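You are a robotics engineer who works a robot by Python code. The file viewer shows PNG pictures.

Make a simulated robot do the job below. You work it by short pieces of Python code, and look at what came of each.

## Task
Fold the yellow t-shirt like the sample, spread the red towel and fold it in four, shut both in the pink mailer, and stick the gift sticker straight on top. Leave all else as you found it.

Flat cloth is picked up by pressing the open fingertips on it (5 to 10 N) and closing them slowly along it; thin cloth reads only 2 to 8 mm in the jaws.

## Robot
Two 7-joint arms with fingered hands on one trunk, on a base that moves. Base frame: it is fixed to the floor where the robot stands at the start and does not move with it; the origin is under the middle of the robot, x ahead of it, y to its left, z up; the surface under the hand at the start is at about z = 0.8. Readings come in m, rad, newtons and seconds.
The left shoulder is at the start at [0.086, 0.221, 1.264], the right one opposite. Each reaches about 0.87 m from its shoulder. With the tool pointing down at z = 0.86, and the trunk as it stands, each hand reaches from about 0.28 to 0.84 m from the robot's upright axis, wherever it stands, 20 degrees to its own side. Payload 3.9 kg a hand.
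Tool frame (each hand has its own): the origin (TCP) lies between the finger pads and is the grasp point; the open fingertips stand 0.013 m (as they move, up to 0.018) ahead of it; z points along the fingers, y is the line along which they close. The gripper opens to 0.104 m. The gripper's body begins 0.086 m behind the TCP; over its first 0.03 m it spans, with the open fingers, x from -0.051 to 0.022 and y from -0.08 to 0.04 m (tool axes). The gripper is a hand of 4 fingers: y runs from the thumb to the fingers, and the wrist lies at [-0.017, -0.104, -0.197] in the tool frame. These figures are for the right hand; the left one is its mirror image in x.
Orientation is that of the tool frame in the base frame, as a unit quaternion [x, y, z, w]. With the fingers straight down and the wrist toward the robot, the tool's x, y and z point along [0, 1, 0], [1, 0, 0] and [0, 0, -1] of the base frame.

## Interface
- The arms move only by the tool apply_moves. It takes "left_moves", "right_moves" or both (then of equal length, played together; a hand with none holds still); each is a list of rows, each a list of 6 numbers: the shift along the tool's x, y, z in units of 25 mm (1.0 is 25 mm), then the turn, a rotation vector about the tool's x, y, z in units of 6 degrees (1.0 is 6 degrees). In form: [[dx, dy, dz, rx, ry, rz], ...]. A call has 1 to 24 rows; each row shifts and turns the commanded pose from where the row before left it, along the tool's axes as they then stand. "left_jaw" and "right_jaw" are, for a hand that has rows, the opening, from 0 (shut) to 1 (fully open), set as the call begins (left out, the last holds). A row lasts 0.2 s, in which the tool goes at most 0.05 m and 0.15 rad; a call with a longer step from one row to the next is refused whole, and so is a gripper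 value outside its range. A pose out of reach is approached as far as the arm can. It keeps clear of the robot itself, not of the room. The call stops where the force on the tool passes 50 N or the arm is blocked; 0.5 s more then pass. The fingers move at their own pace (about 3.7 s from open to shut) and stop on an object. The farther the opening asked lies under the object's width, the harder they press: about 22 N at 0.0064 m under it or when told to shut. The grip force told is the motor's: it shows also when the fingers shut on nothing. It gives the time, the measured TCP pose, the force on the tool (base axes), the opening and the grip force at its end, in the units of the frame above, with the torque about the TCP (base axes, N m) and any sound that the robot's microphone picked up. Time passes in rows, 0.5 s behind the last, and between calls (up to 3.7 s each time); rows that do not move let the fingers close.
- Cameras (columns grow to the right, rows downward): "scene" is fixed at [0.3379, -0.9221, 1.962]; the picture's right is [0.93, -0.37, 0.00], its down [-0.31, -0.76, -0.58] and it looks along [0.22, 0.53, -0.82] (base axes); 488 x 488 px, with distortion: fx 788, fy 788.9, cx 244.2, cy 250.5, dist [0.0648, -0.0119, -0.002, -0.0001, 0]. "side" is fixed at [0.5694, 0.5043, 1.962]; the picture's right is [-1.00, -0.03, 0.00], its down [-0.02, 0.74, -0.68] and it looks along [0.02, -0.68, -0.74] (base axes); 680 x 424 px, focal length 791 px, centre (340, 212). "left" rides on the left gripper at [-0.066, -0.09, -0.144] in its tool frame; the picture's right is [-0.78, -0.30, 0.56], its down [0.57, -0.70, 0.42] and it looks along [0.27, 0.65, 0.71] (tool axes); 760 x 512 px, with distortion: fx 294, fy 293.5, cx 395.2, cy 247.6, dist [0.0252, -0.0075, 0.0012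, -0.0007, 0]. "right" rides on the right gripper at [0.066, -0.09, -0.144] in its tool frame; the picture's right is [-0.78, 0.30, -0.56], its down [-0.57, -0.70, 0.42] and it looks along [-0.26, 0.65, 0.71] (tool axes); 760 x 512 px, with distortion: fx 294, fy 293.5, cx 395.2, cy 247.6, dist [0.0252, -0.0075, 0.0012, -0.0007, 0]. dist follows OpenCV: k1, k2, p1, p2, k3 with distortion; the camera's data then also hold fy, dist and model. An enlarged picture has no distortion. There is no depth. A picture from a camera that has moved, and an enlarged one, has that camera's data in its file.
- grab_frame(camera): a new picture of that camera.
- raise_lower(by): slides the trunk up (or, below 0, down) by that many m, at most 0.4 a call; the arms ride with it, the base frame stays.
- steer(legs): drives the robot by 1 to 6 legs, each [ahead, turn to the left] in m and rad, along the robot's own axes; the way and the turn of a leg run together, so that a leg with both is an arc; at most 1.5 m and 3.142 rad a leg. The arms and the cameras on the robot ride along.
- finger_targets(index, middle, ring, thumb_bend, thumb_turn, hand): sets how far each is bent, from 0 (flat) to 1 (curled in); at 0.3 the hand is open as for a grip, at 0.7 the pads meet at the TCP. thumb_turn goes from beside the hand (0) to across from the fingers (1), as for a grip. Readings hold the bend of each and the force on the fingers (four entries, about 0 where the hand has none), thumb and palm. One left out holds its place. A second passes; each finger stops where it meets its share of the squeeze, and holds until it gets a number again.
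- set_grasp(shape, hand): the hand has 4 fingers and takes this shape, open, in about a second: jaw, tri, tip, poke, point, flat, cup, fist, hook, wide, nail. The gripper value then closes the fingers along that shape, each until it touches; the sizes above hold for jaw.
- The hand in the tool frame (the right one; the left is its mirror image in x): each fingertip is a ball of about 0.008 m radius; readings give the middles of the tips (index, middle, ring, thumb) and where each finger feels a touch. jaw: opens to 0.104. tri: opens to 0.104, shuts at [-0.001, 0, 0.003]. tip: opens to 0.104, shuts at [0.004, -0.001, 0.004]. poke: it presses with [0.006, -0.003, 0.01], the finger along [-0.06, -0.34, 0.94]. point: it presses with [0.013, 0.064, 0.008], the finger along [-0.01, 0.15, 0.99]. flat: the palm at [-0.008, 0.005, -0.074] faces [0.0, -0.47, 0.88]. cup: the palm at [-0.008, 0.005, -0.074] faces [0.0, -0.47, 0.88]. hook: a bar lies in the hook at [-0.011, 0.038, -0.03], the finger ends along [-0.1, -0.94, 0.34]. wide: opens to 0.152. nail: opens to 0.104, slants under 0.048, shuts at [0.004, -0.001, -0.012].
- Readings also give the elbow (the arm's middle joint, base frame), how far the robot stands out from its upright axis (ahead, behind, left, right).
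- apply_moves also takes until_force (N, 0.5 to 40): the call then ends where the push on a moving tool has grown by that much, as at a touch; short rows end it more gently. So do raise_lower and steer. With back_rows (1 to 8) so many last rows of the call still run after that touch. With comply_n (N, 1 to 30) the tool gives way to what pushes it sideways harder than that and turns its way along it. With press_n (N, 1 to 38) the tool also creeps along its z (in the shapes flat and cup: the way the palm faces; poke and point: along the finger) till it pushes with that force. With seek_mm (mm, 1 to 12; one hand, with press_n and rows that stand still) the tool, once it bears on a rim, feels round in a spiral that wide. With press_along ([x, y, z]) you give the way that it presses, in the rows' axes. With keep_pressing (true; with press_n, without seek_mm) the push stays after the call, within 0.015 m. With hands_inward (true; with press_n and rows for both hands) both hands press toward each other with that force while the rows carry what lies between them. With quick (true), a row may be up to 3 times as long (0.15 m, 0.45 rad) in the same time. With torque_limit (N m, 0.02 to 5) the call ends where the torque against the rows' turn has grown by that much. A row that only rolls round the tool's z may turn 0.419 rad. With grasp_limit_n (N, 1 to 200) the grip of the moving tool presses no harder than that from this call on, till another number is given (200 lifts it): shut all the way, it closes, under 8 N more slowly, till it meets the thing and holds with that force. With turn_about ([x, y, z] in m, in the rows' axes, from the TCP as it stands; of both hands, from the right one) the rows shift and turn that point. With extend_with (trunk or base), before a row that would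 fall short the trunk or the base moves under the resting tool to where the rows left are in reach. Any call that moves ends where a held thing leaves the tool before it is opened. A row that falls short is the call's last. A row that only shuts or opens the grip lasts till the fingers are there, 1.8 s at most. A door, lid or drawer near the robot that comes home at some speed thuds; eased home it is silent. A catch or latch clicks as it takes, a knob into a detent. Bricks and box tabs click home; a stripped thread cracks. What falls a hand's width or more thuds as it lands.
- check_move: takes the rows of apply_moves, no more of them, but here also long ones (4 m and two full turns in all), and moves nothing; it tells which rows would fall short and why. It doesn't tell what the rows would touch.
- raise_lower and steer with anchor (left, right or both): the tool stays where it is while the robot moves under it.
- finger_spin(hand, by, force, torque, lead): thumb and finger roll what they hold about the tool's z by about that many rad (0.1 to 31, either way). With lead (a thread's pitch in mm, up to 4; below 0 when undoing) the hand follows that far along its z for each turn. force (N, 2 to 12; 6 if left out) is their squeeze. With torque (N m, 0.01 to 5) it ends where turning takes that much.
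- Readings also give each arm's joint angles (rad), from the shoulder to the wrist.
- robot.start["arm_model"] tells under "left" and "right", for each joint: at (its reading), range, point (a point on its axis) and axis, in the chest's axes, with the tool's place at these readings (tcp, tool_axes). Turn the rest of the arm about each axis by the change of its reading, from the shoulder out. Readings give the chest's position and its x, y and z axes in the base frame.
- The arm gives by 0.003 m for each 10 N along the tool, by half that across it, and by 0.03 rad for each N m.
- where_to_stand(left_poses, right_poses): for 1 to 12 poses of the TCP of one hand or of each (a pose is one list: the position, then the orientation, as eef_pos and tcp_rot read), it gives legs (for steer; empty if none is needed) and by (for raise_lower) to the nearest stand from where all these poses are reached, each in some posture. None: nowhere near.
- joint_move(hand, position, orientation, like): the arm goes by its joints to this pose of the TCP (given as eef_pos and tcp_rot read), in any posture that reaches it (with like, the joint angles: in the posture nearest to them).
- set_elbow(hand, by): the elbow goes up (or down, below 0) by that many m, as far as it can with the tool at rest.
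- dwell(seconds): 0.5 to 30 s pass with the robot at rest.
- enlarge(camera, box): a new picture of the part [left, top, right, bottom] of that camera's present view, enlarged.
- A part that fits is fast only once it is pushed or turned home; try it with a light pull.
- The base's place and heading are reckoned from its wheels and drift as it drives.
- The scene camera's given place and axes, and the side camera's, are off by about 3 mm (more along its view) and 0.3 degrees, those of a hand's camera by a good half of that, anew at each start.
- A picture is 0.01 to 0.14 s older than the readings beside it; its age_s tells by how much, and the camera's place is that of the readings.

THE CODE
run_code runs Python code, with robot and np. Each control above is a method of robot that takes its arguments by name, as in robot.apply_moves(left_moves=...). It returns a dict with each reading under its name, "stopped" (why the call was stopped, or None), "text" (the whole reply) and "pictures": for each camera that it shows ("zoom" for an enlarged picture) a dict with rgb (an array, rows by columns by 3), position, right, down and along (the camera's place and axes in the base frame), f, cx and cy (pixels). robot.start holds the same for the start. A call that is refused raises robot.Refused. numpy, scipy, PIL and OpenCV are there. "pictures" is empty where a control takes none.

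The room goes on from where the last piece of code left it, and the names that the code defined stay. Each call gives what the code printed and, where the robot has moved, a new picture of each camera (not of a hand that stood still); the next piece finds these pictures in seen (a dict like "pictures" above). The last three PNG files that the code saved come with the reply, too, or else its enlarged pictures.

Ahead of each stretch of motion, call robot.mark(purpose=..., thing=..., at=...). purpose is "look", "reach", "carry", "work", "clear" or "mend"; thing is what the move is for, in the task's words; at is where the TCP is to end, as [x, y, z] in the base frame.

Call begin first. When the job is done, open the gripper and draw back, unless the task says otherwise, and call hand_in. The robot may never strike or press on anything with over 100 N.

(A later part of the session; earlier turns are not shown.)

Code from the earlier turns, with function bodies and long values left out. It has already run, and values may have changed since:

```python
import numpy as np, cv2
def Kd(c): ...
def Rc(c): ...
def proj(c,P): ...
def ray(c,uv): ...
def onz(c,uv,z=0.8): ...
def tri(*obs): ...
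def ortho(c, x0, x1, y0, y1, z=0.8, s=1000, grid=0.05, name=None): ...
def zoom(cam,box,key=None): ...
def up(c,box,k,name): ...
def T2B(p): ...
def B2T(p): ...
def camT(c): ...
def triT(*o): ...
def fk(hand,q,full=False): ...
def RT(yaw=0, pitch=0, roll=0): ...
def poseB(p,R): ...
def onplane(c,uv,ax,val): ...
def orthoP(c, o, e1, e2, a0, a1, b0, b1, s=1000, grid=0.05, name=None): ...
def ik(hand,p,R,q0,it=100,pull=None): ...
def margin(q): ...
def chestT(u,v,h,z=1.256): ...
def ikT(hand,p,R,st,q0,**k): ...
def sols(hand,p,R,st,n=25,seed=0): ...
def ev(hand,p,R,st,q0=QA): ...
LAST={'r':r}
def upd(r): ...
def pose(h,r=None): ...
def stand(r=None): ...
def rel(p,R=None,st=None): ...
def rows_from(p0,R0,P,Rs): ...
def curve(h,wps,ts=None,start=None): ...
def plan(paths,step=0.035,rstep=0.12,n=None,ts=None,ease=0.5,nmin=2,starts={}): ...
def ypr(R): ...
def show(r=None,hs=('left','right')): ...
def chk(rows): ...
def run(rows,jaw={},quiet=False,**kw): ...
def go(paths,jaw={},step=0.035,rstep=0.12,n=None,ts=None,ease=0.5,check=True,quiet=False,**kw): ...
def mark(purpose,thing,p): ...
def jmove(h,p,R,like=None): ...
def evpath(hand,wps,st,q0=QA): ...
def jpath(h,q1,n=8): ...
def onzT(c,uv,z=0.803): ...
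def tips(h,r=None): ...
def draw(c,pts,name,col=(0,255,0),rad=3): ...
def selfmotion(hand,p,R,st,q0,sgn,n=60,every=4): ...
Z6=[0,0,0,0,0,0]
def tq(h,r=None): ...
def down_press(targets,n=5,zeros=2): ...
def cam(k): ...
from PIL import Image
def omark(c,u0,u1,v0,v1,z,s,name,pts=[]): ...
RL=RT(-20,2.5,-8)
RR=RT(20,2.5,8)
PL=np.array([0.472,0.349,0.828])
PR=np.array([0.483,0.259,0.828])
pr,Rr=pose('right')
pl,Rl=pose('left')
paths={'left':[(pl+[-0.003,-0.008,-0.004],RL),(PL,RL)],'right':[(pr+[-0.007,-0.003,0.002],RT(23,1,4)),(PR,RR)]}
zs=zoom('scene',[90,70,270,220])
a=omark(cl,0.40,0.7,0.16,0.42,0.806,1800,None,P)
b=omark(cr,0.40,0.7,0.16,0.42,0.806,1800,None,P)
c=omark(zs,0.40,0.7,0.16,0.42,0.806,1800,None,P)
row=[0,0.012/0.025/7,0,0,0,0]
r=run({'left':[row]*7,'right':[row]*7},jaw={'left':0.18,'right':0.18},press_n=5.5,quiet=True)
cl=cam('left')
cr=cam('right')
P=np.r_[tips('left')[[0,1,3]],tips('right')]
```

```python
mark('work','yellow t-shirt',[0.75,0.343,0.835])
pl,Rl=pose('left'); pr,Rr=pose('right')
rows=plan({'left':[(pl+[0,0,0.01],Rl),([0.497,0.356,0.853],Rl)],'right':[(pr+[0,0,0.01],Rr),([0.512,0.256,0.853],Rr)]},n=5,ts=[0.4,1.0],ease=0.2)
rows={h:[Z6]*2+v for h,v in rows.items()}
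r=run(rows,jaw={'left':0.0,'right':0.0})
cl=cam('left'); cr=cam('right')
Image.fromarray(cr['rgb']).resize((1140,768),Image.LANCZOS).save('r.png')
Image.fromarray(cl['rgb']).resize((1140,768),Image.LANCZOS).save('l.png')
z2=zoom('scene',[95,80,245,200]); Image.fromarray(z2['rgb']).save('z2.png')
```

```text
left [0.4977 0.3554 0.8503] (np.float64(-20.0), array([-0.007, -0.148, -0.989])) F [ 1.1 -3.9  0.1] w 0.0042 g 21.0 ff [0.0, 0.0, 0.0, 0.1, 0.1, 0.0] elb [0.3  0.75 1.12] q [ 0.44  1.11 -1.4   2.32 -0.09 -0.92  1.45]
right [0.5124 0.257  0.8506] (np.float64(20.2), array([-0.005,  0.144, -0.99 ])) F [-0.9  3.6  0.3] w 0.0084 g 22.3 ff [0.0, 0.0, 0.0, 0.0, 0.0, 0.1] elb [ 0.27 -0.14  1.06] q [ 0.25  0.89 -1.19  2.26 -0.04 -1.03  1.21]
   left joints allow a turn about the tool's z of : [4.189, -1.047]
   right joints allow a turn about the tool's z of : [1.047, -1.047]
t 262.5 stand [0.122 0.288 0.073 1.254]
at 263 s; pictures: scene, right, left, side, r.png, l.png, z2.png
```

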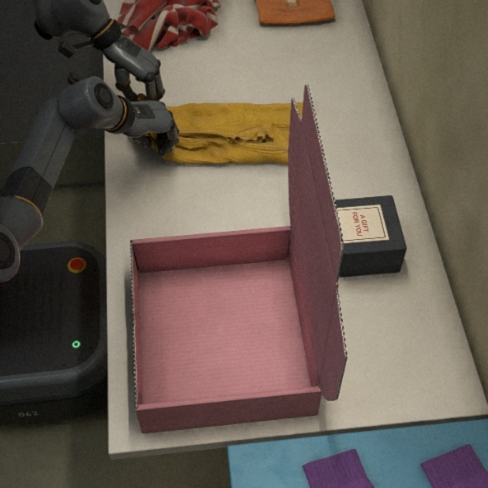

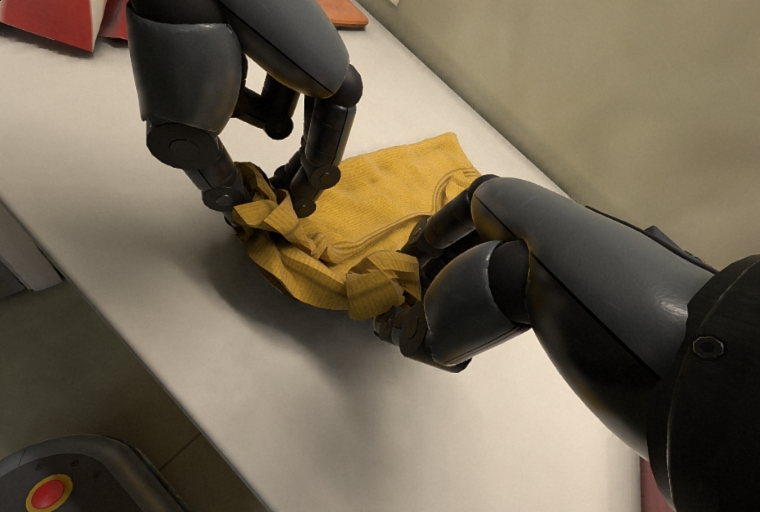

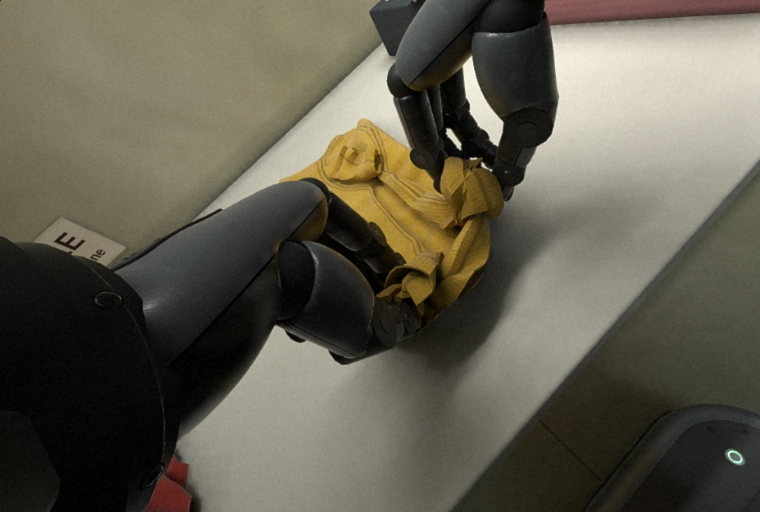

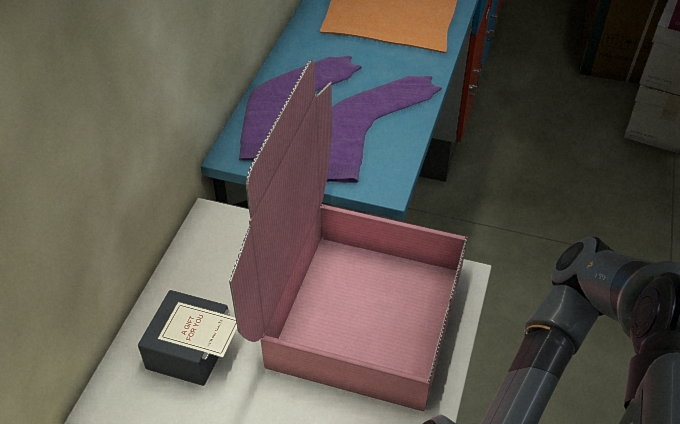

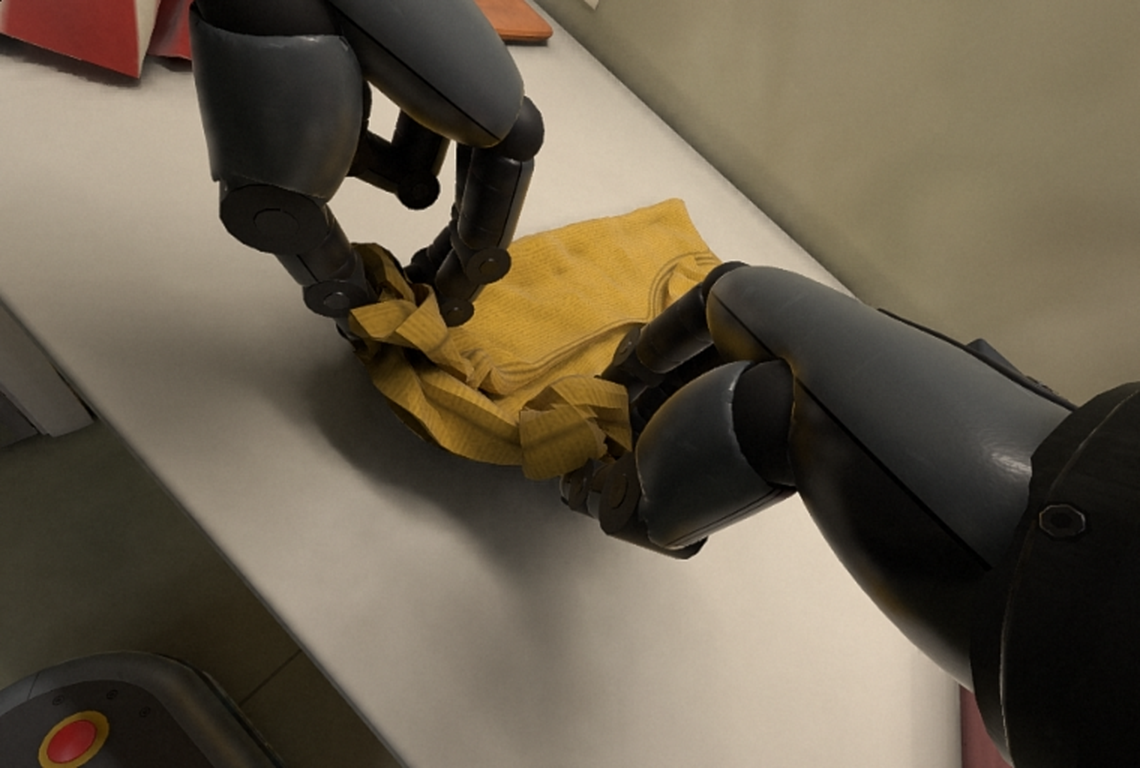

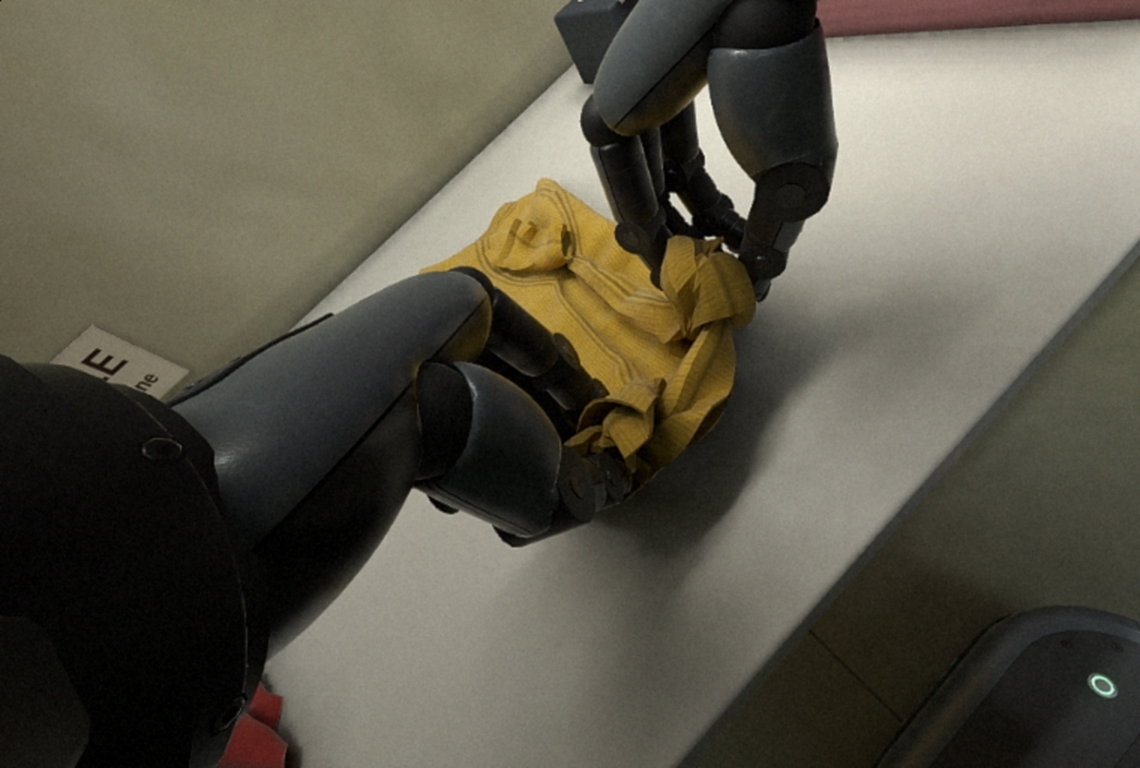

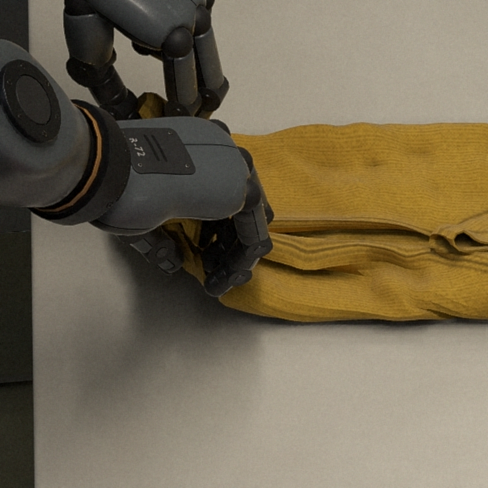

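```python
paths={'left':[([0.565,0.354,0.885],RL),([0.655,0.348,0.888],RL),([0.742,0.341,0.858],RL)],
       'right':[([0.572,0.257,0.882],RR),([0.648,0.251,0.883],RR),([0.724,0.246,0.858],RR)]}
r=go(paths,step=0.025,ts=[0.3,0.65,1.0],ease=0.4)
cl=cam('left'); cr=cam('right')
a=omark(cl,0.55,0.9,0.14,0.44,0.806,1800,None); b=omark(cr,0.55,0.9,0.14,0.44,0.806,1800,None)
zs=zoom('scene',[130,70,330,220]); c=omark(zs,0.55,0.9,0.14,0.44,0.806,1800,None)
Image.fromarray(np.hstack([a,b,c])).save('o2.png')
```

```text
left [0.742  0.34   0.8579] (np.float64(-19.9), array([-0.009, -0.147, -0.989])) F [-1.  -2.1  0. ] w 0.004 g 21.9 ff [0.1, 0.0, 0.1, 0.1, 0.1, 0.1] elb [0.42 0.67 1.14] q [ 0.9   0.8  -1.34  1.64  0.58 -0.68  1.09]
right [0.7253 0.2445 0.8576] (np.float64(20.1), array([-0.009,  0.141, -0.99 ])) F [0.9 2.  0.4] w 0.0076 g 21.9 ff [0.0, 0.0, 0.0, 0.1, 0.1, 0.0] elb [ 0.39 -0.08  1.09] q [ 0.68  0.73 -1.09  1.7   0.51 -0.83  0.92]
   left joints allow a turn about the tool's z of : [0.349, -1.047]
   right joints allow a turn about the tool's z of : [0.873, -0.524]
t 265.7 stand [0.122 0.288 0.073 1.253]
at 268 s; pictures: scene, right, left, side, o2.png
```

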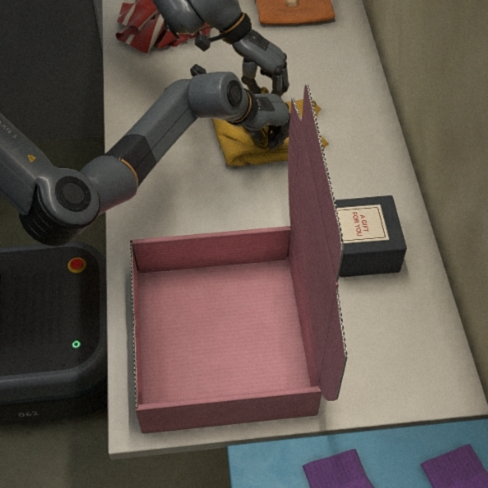

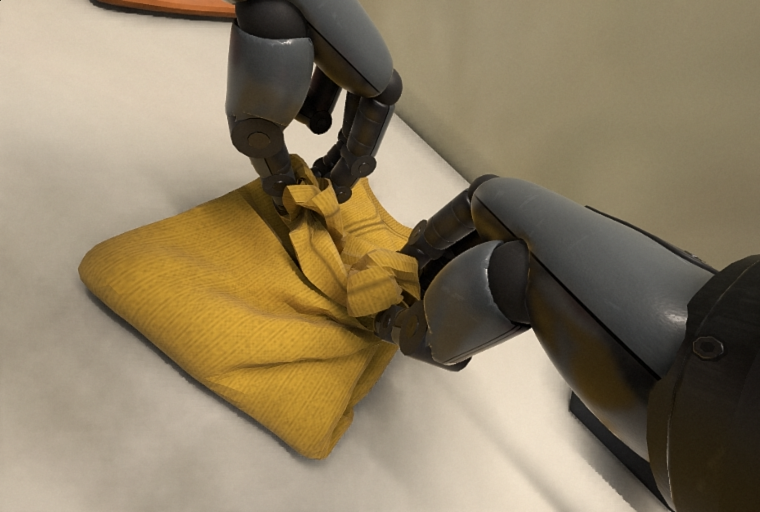

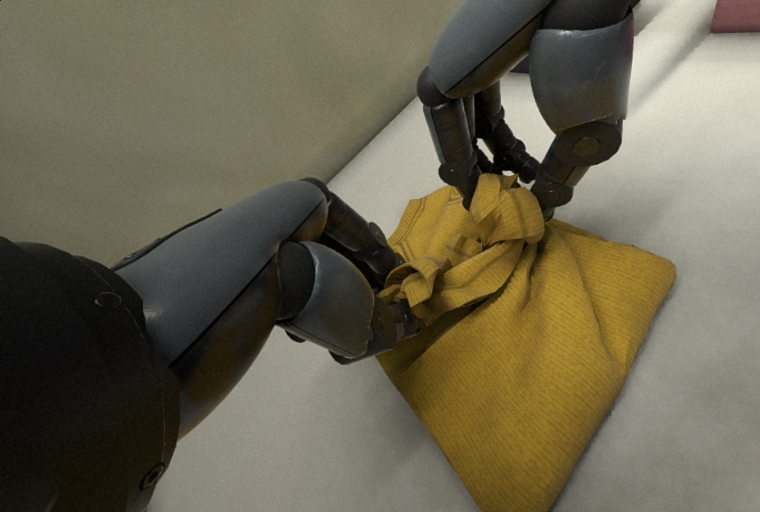

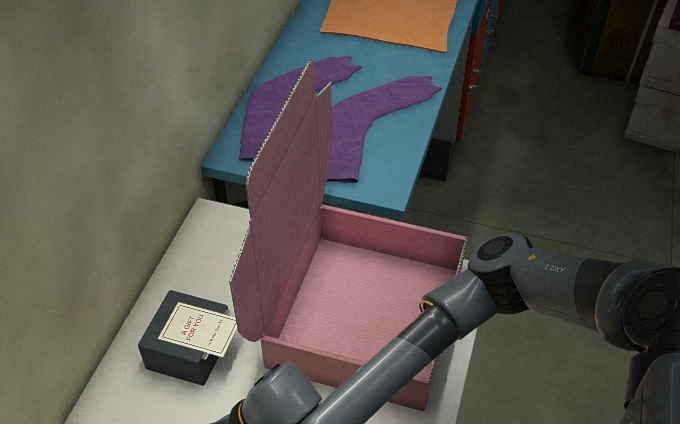

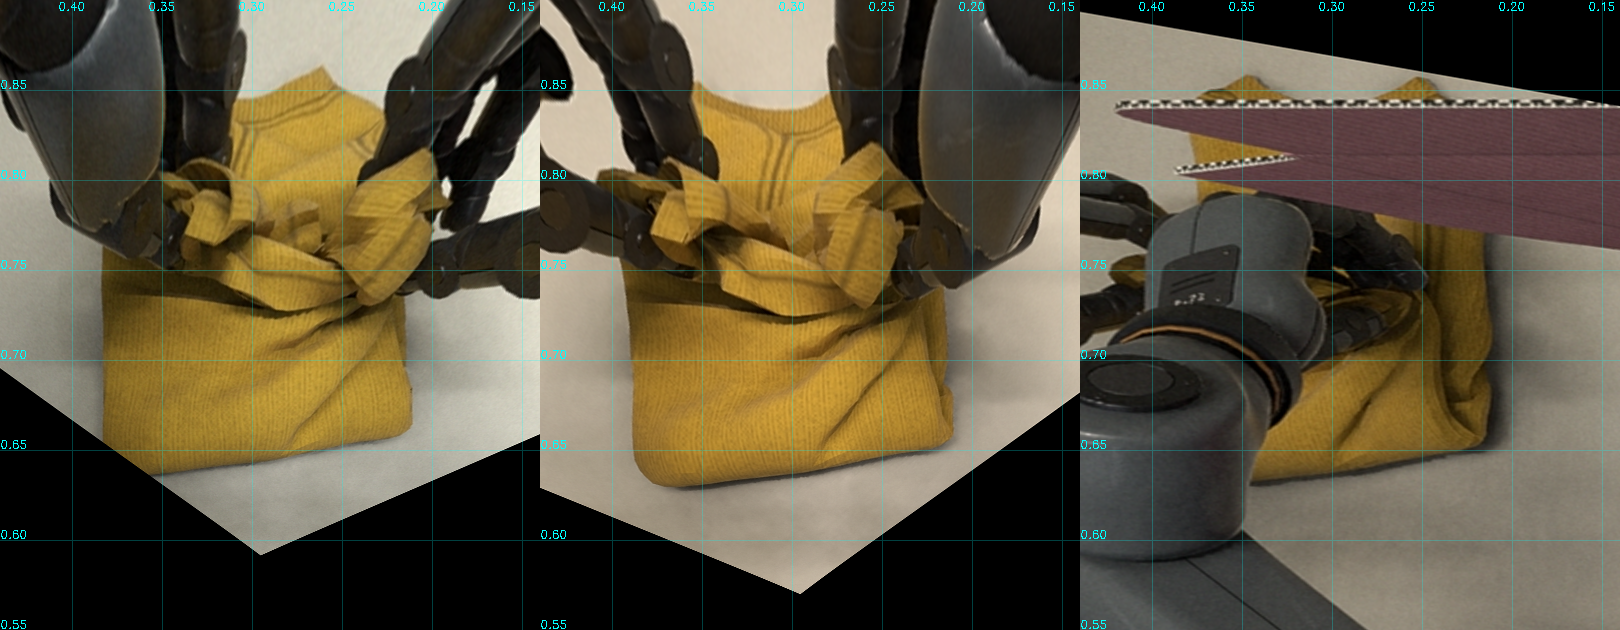

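```python
paths={'left':[([0.762,0.339,0.846],RL),([0.773,0.337,0.833],RL)],
       'right':[([0.733,0.245,0.846],RR),([0.738,0.245,0.833],RR)]}
r=go(paths,n=4,ts=[0.55,1.0],ease=0.3,quiet=True)
print(tq('left'),tq('right'))
mark('clear','yellow t-shirt',[0.80,0.34,0.835])
paths={'left':[([0.800,0.336,0.832],RT(-16,2.5,-8))],'right':[([0.768,0.244,0.832],RT(16,2.5,8))]}
r=go(paths,n=8,ease=0.0,jaw={'left':0.45,'right':0.45})
cl=cam('left'); cr=cam('right')
P=np.r_[tips('left')[[0,1,3]],tips('right')]; print(P.round(3))
a=omark(cl,0.55,0.9,0.14,0.44,0.81,1800,None,P); b=omark(cr,0.55,0.9,0.14,0.44,0.81,1800,None,P)
zs=zoom('scene',[130,70,330,220]); c=omark(zs,0.55,0.9,0.14,0.44,0.81,1800,None)
Image.fromarray(np.hstack([a,b,c])).save('o2.png')
```

```text
(array([-3.46, -0.88, -0.46]), array([ 0.032, -0.023, -0.006])) (array([ 1.99,  2.45, -2.32]), array([-0.004,  0.078,  0.054]))
left [0.801  0.3371 0.831 ] (np.float64(-16.6), array([ 0.004, -0.141, -0.99 ])) F [ 0.1 -0.1  0.2] w 0.0464 g 0.0 ff [0.1, 0.0, 0.0, 0.1, 0.0, 0.0] elb [0.44 0.62 1.13] q [ 0.97  0.61 -1.37  1.3   0.66 -0.6   1.03]
right [0.7683 0.2427 0.8301] (np.float64(16.0), array([ 0.006,  0.138, -0.99 ])) F [-0.1 -0.   0.6] w 0.0314 g 1.5 ff [0.0, 0.0, 0.1, 0.0, 0.1, 0.1] elb [ 0.41 -0.05  1.08] q [ 0.73  0.6  -1.09  1.45  0.5  -0.76  0.92]
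   left joints allow a turn about the tool's z of : [0.349, -0.698]
   right joints allow a turn about the tool's z of : [0.873, -0.524]
t 273.3 stand [0.122 0.288 0.073 1.254]
[[0.829 0.319 0.829]
 [0.834 0.338 0.827]
 [0.769 0.346 0.826]
 [0.788 0.258 0.828]
 [0.793 0.239 0.826]
 [0.795 0.219 0.827]
 [0.746 0.238 0.826]]
at 274 s; pictures: scene, right, left, side, o2.png
```

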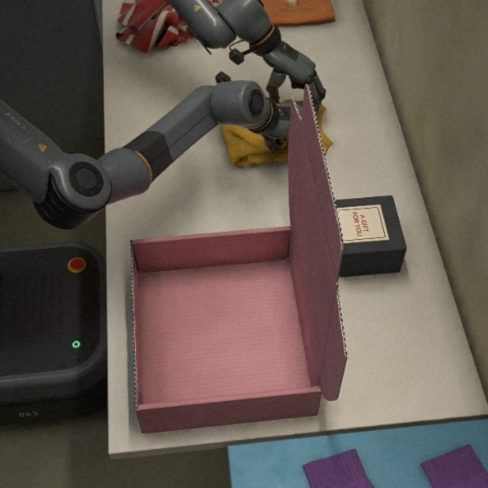

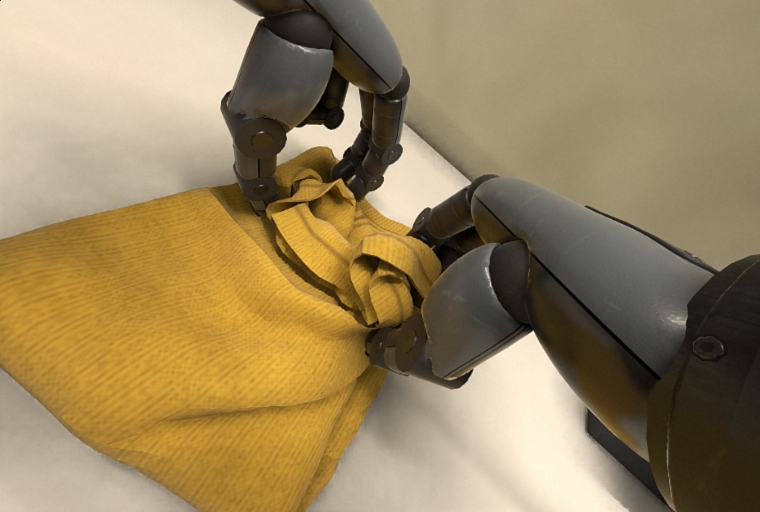

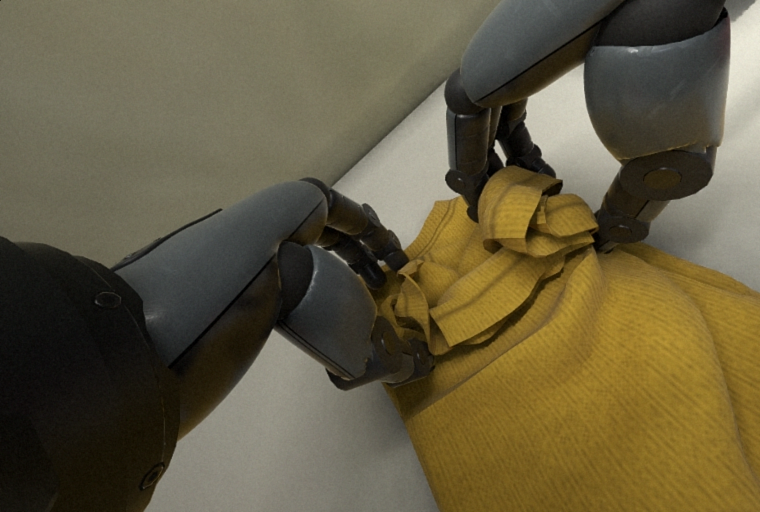

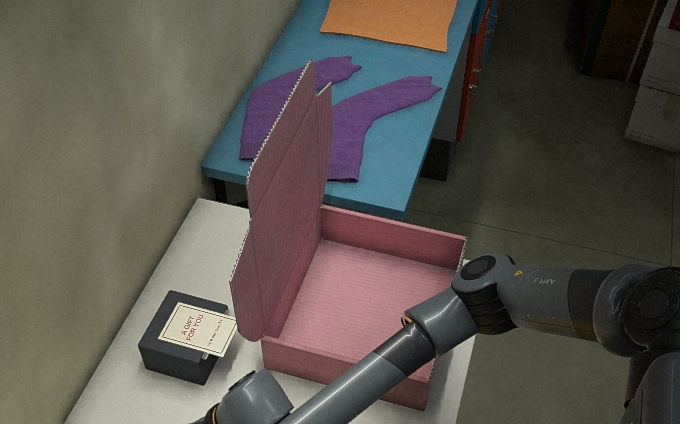

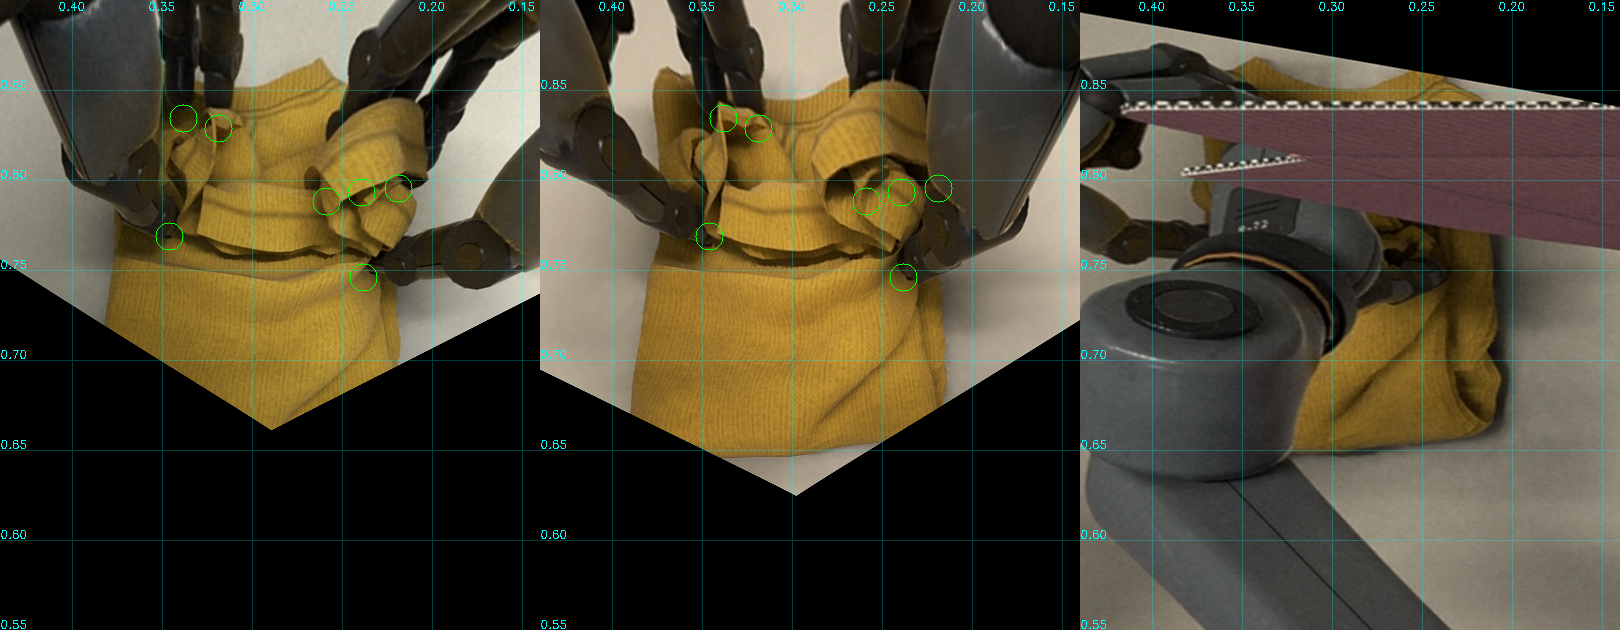

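```python
pl,Rl=pose('left'); pr,Rr=pose('right')
RL=RT(-8,5,-24); RR=RT(8,5,6)
mark('work','yellow t-shirt',[0.78,0.342,0.818])
r=go({'left':[(pl+[-0.003,0.001,0.034],RT(-14,3,-13))],'right':[(pr+[-0.003,0.001,0.038],RT(13,3,7))]},n=3,ease=0.2,quiet=True)
print(r['stopped'],r['left_gripper_width'],r['right_gripper_width'])
paths={'left':[([0.755,0.341,0.863],RL),([0.735,0.342,0.832],RL)],'right':[([0.74,0.25,0.865],RR),([0.727,0.252,0.832],RR)]}
r=go(paths,n=6,ts=[0.55,1.0],ease=0.2,jaw={'left':0.125,'right':0.125})
cl=cam('left'); cr=cam('right')
P=np.r_[tips('left')[[0,1,3]],tips('right')]; print(P.round(3))
a=omark(cl,0.55,0.9,0.14,0.44,0.81,1800,None,P); b=omark(cr,0.55,0.9,0.14,0.44,0.81,1800,None,P)
zs=zoom('scene',[130,70,330,220]); c=omark(zs,0.55,0.9,0.14,0.44,0.81,1800,None)
Image.fromarray(np.hstack([a,b,c])).save('o2.png')
```

```text
None 0.0464 0.0312
left [0.7349 0.3423 0.8324] (np.float64(-7.9), array([ 0.02 , -0.413, -0.911])) F [ 0.  -0.1  0.6] w 0.0139 g 0.0 ff [0.1, 0.0, 0.1, 0.0, 0.0, 0.1] elb [0.38 0.67 1.09] q [ 0.66  0.77 -1.18  1.59  0.4  -0.51  1.33]
right [0.727  0.2519 0.834 ] (np.float64(8.2), array([ 0.067,  0.118, -0.991])) F [ 0.7 -0.6  2.6] w 0.0065 g 2.3 ff [0.0, 0.1, 0.1, 0.1, 0.0, 0.0] elb [ 0.38 -0.06  1.06] q [ 0.6   0.61 -1.08  1.62  0.2  -0.92  1.18]
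   left joints allow a turn about the tool's z of : [1.745, -1.047]
   right joints allow a turn about the tool's z of : [0.873, -0.873]
t 277.2 stand [0.122 0.288 0.073 1.254]
[[0.748 0.331 0.833]
 [0.751 0.349 0.826]
 [0.72  0.343 0.829]
 [0.735 0.262 0.833]
 [0.736 0.241 0.832]
 [0.737 0.223 0.831]
 [0.721 0.251 0.832]]
at 278 s; pictures: scene, right, left, side, o2.png
```

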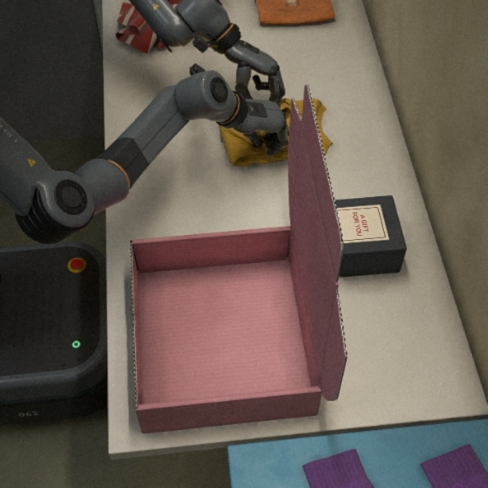

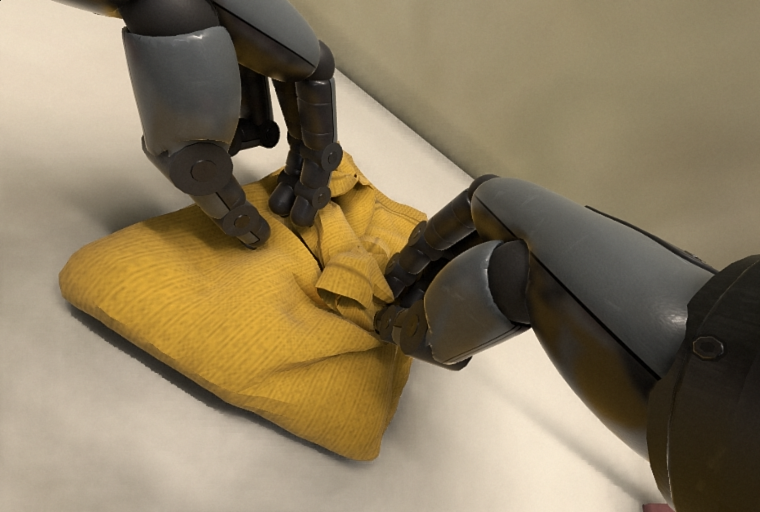

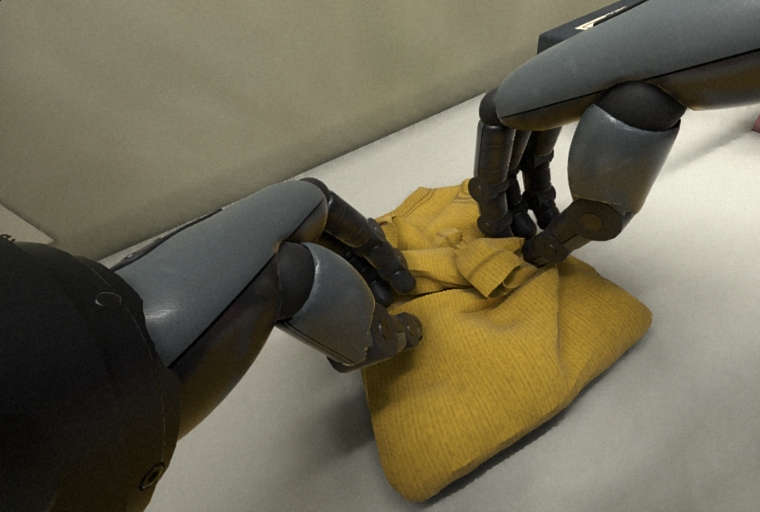

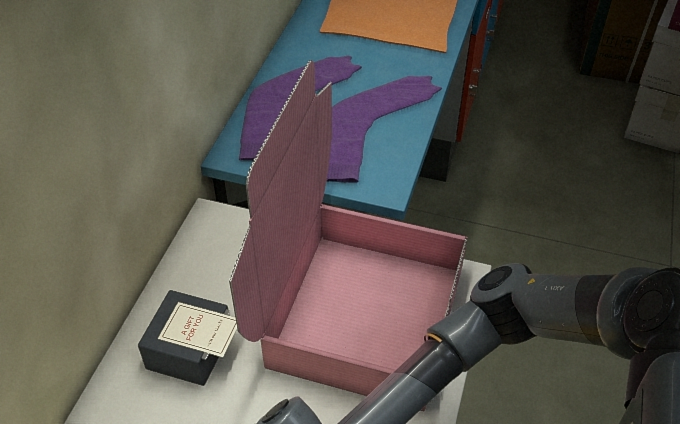

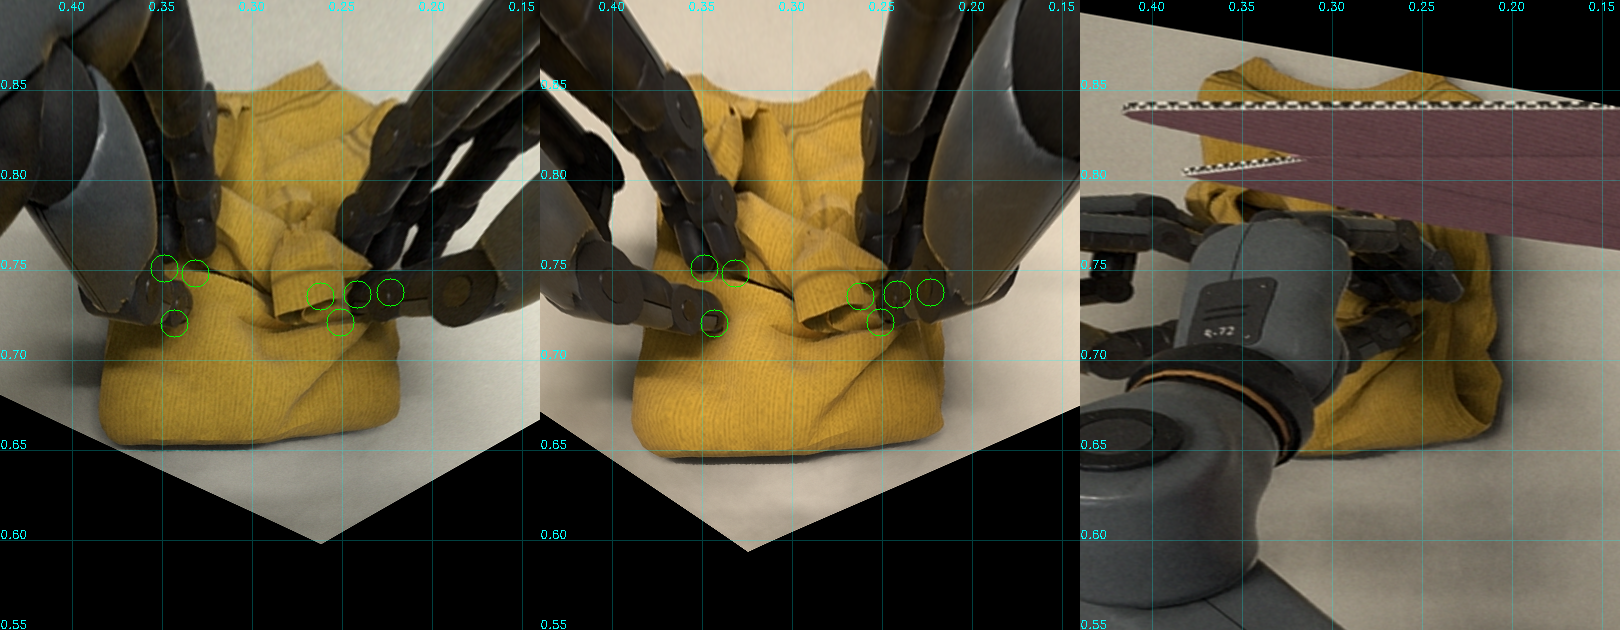

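```python
z1=zoom('left',[420,160,640,340]); Image.fromarray(z1['rgb']).save('z1.png')
z2=zoom('right',[290,210,490,400]); Image.fromarray(z2['rgb']).save('z2.png')
z3=zoom('scene',[220,100,300,175]); Image.fromarray(z3['rgb']).save('z3.png')
r=LAST['r']
for k in r:
    if k.startswith('right') : print(k,r[k])
```

```text
right_eef_pos [0.768, 0.0471, 0.834]
right_tcp_rot [0.748, 0.66, 0.068, -0.004]
right_wrist_force [0.5, -0.8, 2.6]
right_wrist_torque [0.03, -0.01, 0.02]
right_gripper_width 0.0065
right_grip_force 2.3
right_shape jaw
right_bend [0.69, 0.7, 0.7, 0.68, 1.0]
right_finger forces [0.0, 0.1, 0.1, 0.1, 0.0, 0.0]
right_fingertips [[0.0086, 0.0095, 0.0029], [-0.0119, 0.0075, 0.0012], [-0.03, 0.006, -0.0001], [-0.0002, -0.0065, 0.0013]]
right_joint angles [0.602, 0.606, -1.082, 1.621, 0.201, -0.922, 1.183]
right_elbow [0.3491, -0.156, 1.0609]
right joints allow a turn about the tool's z of [0.873, -0.873]
at 278 s; pictures: z1.png, z2.png, z3.png
```

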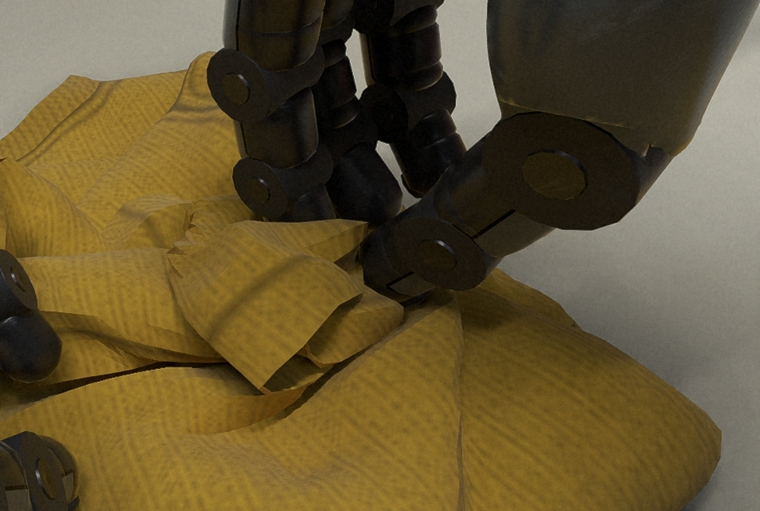

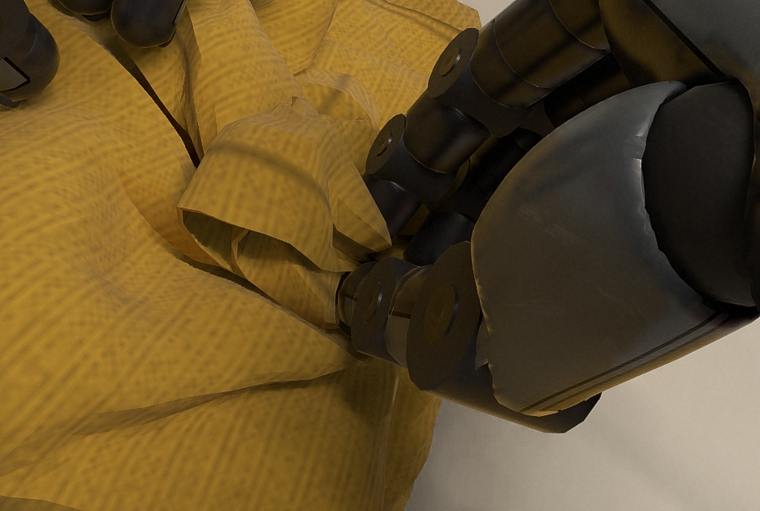

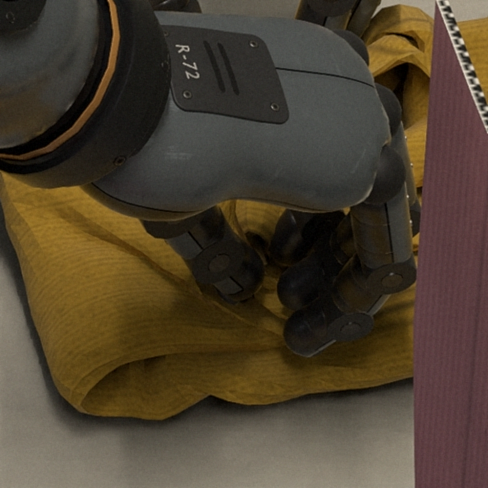

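```python
pl,Rl=pose('left'); pr,Rr=pose('right')
r=down_press({'left':([0.735,0.341,0.822],RL),'right':([0.727,0.252,0.830],RR)},n=4,zeros=2)
print(pose('left')[0],pose('right')[0],tq('left'),tq('right'))
pl,Rl=pose('left'); pr,Rr=pose('right')
rows=plan({'left':[(pl+[0.043,-0.003,0],Rl)],'right':[(pr+[0.046,0.004,0],Rr)]},n=16,ease=0)
r=run(rows,jaw={'left':0.97,'right':0.97},press_n=4)
cl=cam('left'); cr=cam('right')
P=np.r_[tips('left')[[0,1,3]],tips('right')]; print(P.round(3))
a=omark(cl,0.6,0.95,0.14,0.44,0.81,1800,None,P); b=omark(cr,0.6,0.95,0.14,0.44,0.81,1800,None,P)
zs=zoom('scene',[160,60,360,210]); c=omark(zs,0.6,0.95,0.14,0.44,0.81,1800,None)
Image.fromarray(np.hstack([a,b,c])).save('o2.png')
```

```text
[0.7344 0.3407 0.8237] [0.7266 0.2517 0.8319] (array([-0.83,  0.41, -4.31]), array([0.012, 0.039, 0.01 ])) (array([-0.08,  0.97, -4.46]), array([-0.011,  0.054, -0.017]))
left [0.7773 0.3367 0.8224] (np.float64(-8.4), array([ 0.019, -0.411, -0.911])) F [-0.6  0.   3.9] w 0.0922 g 0.3 ff [0.0, 0.0, 0.1, 0.1, 0.0, 0.1] elb [0.41 0.64 1.1 ] q [ 0.77  0.67 -1.23  1.38  0.54 -0.43  1.23]
right [0.7735 0.2556 0.8238] (np.float64(8.1), array([ 0.066,  0.109, -0.992])) F [-0.7 -0.5  2.2] w 0.0902 g 0.0 ff [0.0, 0.1, 0.0, 0.1, 0.0, 0.0] elb [ 0.4  -0.02  1.07] q [ 0.7   0.51 -1.08  1.4   0.27 -0.84  1.12]
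   left joints allow a turn about the tool's z of : [1.047, -0.873]
   right joints allow a turn about the tool's z of : [0.698, -0.698]
t 283.0 stand [0.122 0.288 0.073 1.254]
[[0.828 0.317 0.827]
 [0.832 0.337 0.819]
 [0.721 0.343 0.816]
 [0.828 0.276 0.827]
 [0.833 0.254 0.823]
 [0.836 0.229 0.824]
 [0.719 0.249 0.818]]
at 285 s; pictures: scene, right, left, side, o2.png
```

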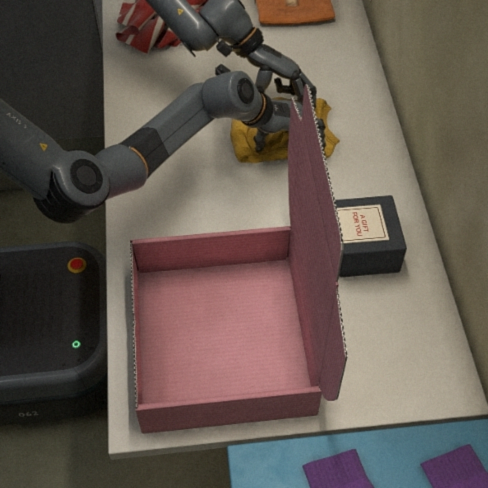

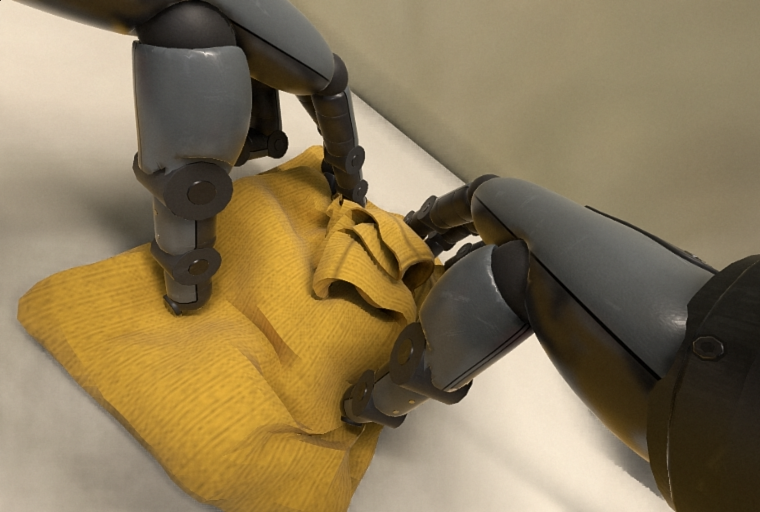

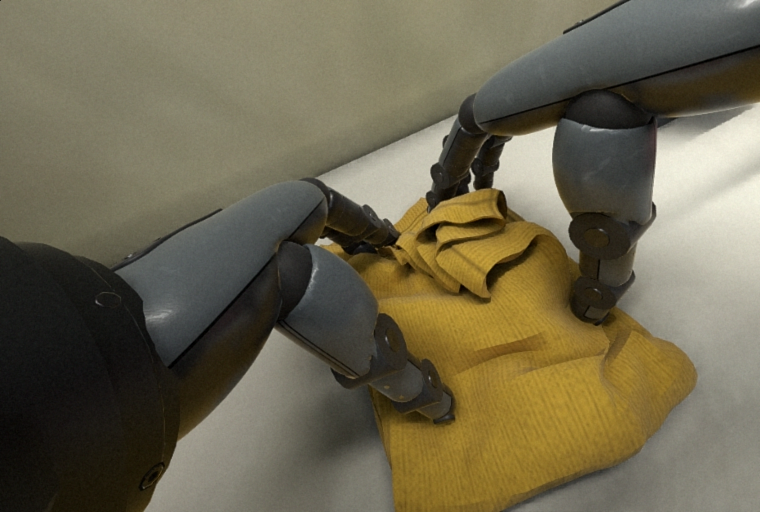

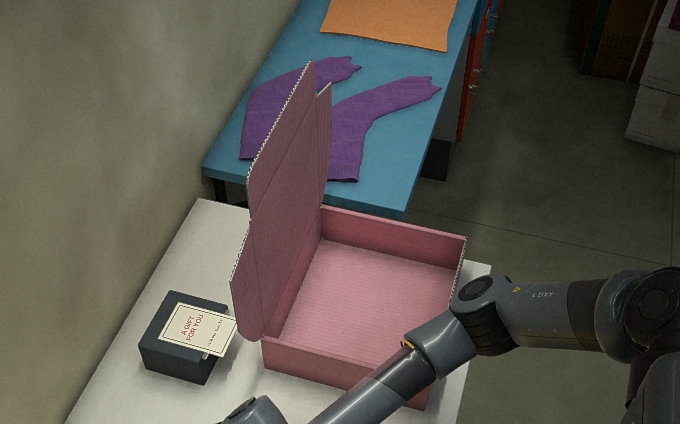

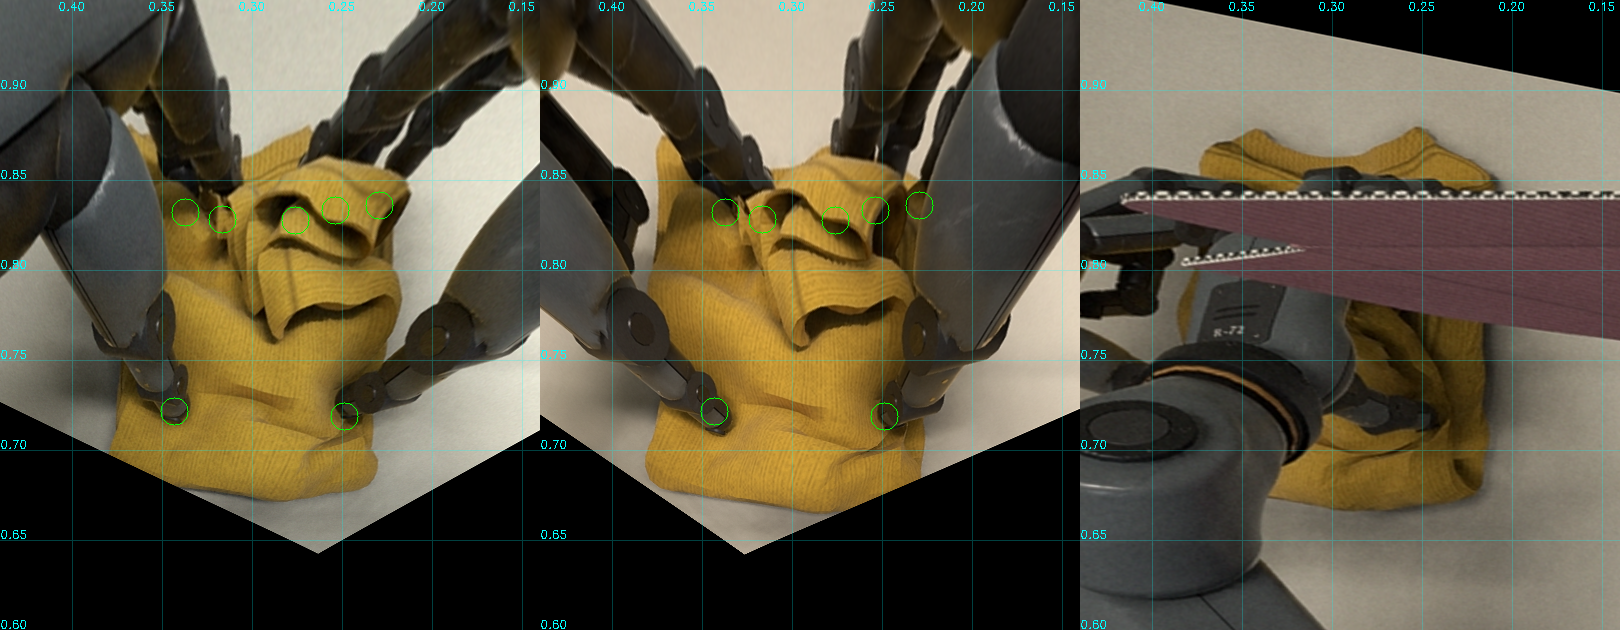

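```python
pr,Rr=pose('right')
RR=RT(8,3,6)
mark('reach','yellow t-shirt',[0.852,0.256,0.827])
paths={'right':[(pr+[0.012,0.003,0.008],RT(8,9,6)),([0.825,0.262,0.832],RT(8,10,6)),([0.856,0.258,0.829],RT(8,6,6))]}
r=go(paths,n=8,ts=[0.2,0.62,1.0],ease=0.2,jaw={'right':0.66})
cl=cam('left'); cr=cam('right')
P=np.r_[tips('left')[[0,1,3]],tips('right')]; print(P.round(3))
a=omark(cl,0.6,0.95,0.14,0.44,0.81,1800,None,P); b=omark(cr,0.6,0.95,0.14,0.44,0.81,1800,None,P)
zs=zoom('scene',[160,60,360,210]); c=omark(zs,0.6,0.95,0.14,0.44,0.81,1800,None)
Image.fromarray(np.hstack([a,b,c])).save('o2.png')
```

```text
left [0.7786 0.3373 0.8226] (np.float64(-8.3), array([ 0.02 , -0.414, -0.91 ])) F [0.2 0.3 4.4] w 0.0933 g 0.3 ff [0.1, 0.0, 0.0, 0.0, 0.0, 0.0] elb [0.41 0.64 1.1 ] q [ 0.77  0.67 -1.23  1.37  0.54 -0.43  1.23]
right [0.8561 0.2586 0.8282] (np.float64(8.0), array([ 0.093,  0.121, -0.988])) F [-0.5 -0.9  0.8] w 0.0699 g 0.1 ff [0.1, 0.1, 0.0, 0.0, 0.0, 0.0] elb [0.44 0.04 1.09] q [ 0.88  0.34 -1.08  0.96  0.44 -0.66  0.97]
   right joints allow a turn about the tool's z of : [0.873, -0.349]
t 289.1 stand [0.122 0.288 0.073 1.254]
[[0.829 0.317 0.827]
 [0.833 0.338 0.819]
 [0.724 0.343 0.815]
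 [0.896 0.276 0.83 ]
 [0.899 0.254 0.828]
 [0.903 0.232 0.83 ]
 [0.812 0.253 0.821]]
at 289 s; pictures: scene, right, side, o2.png
```

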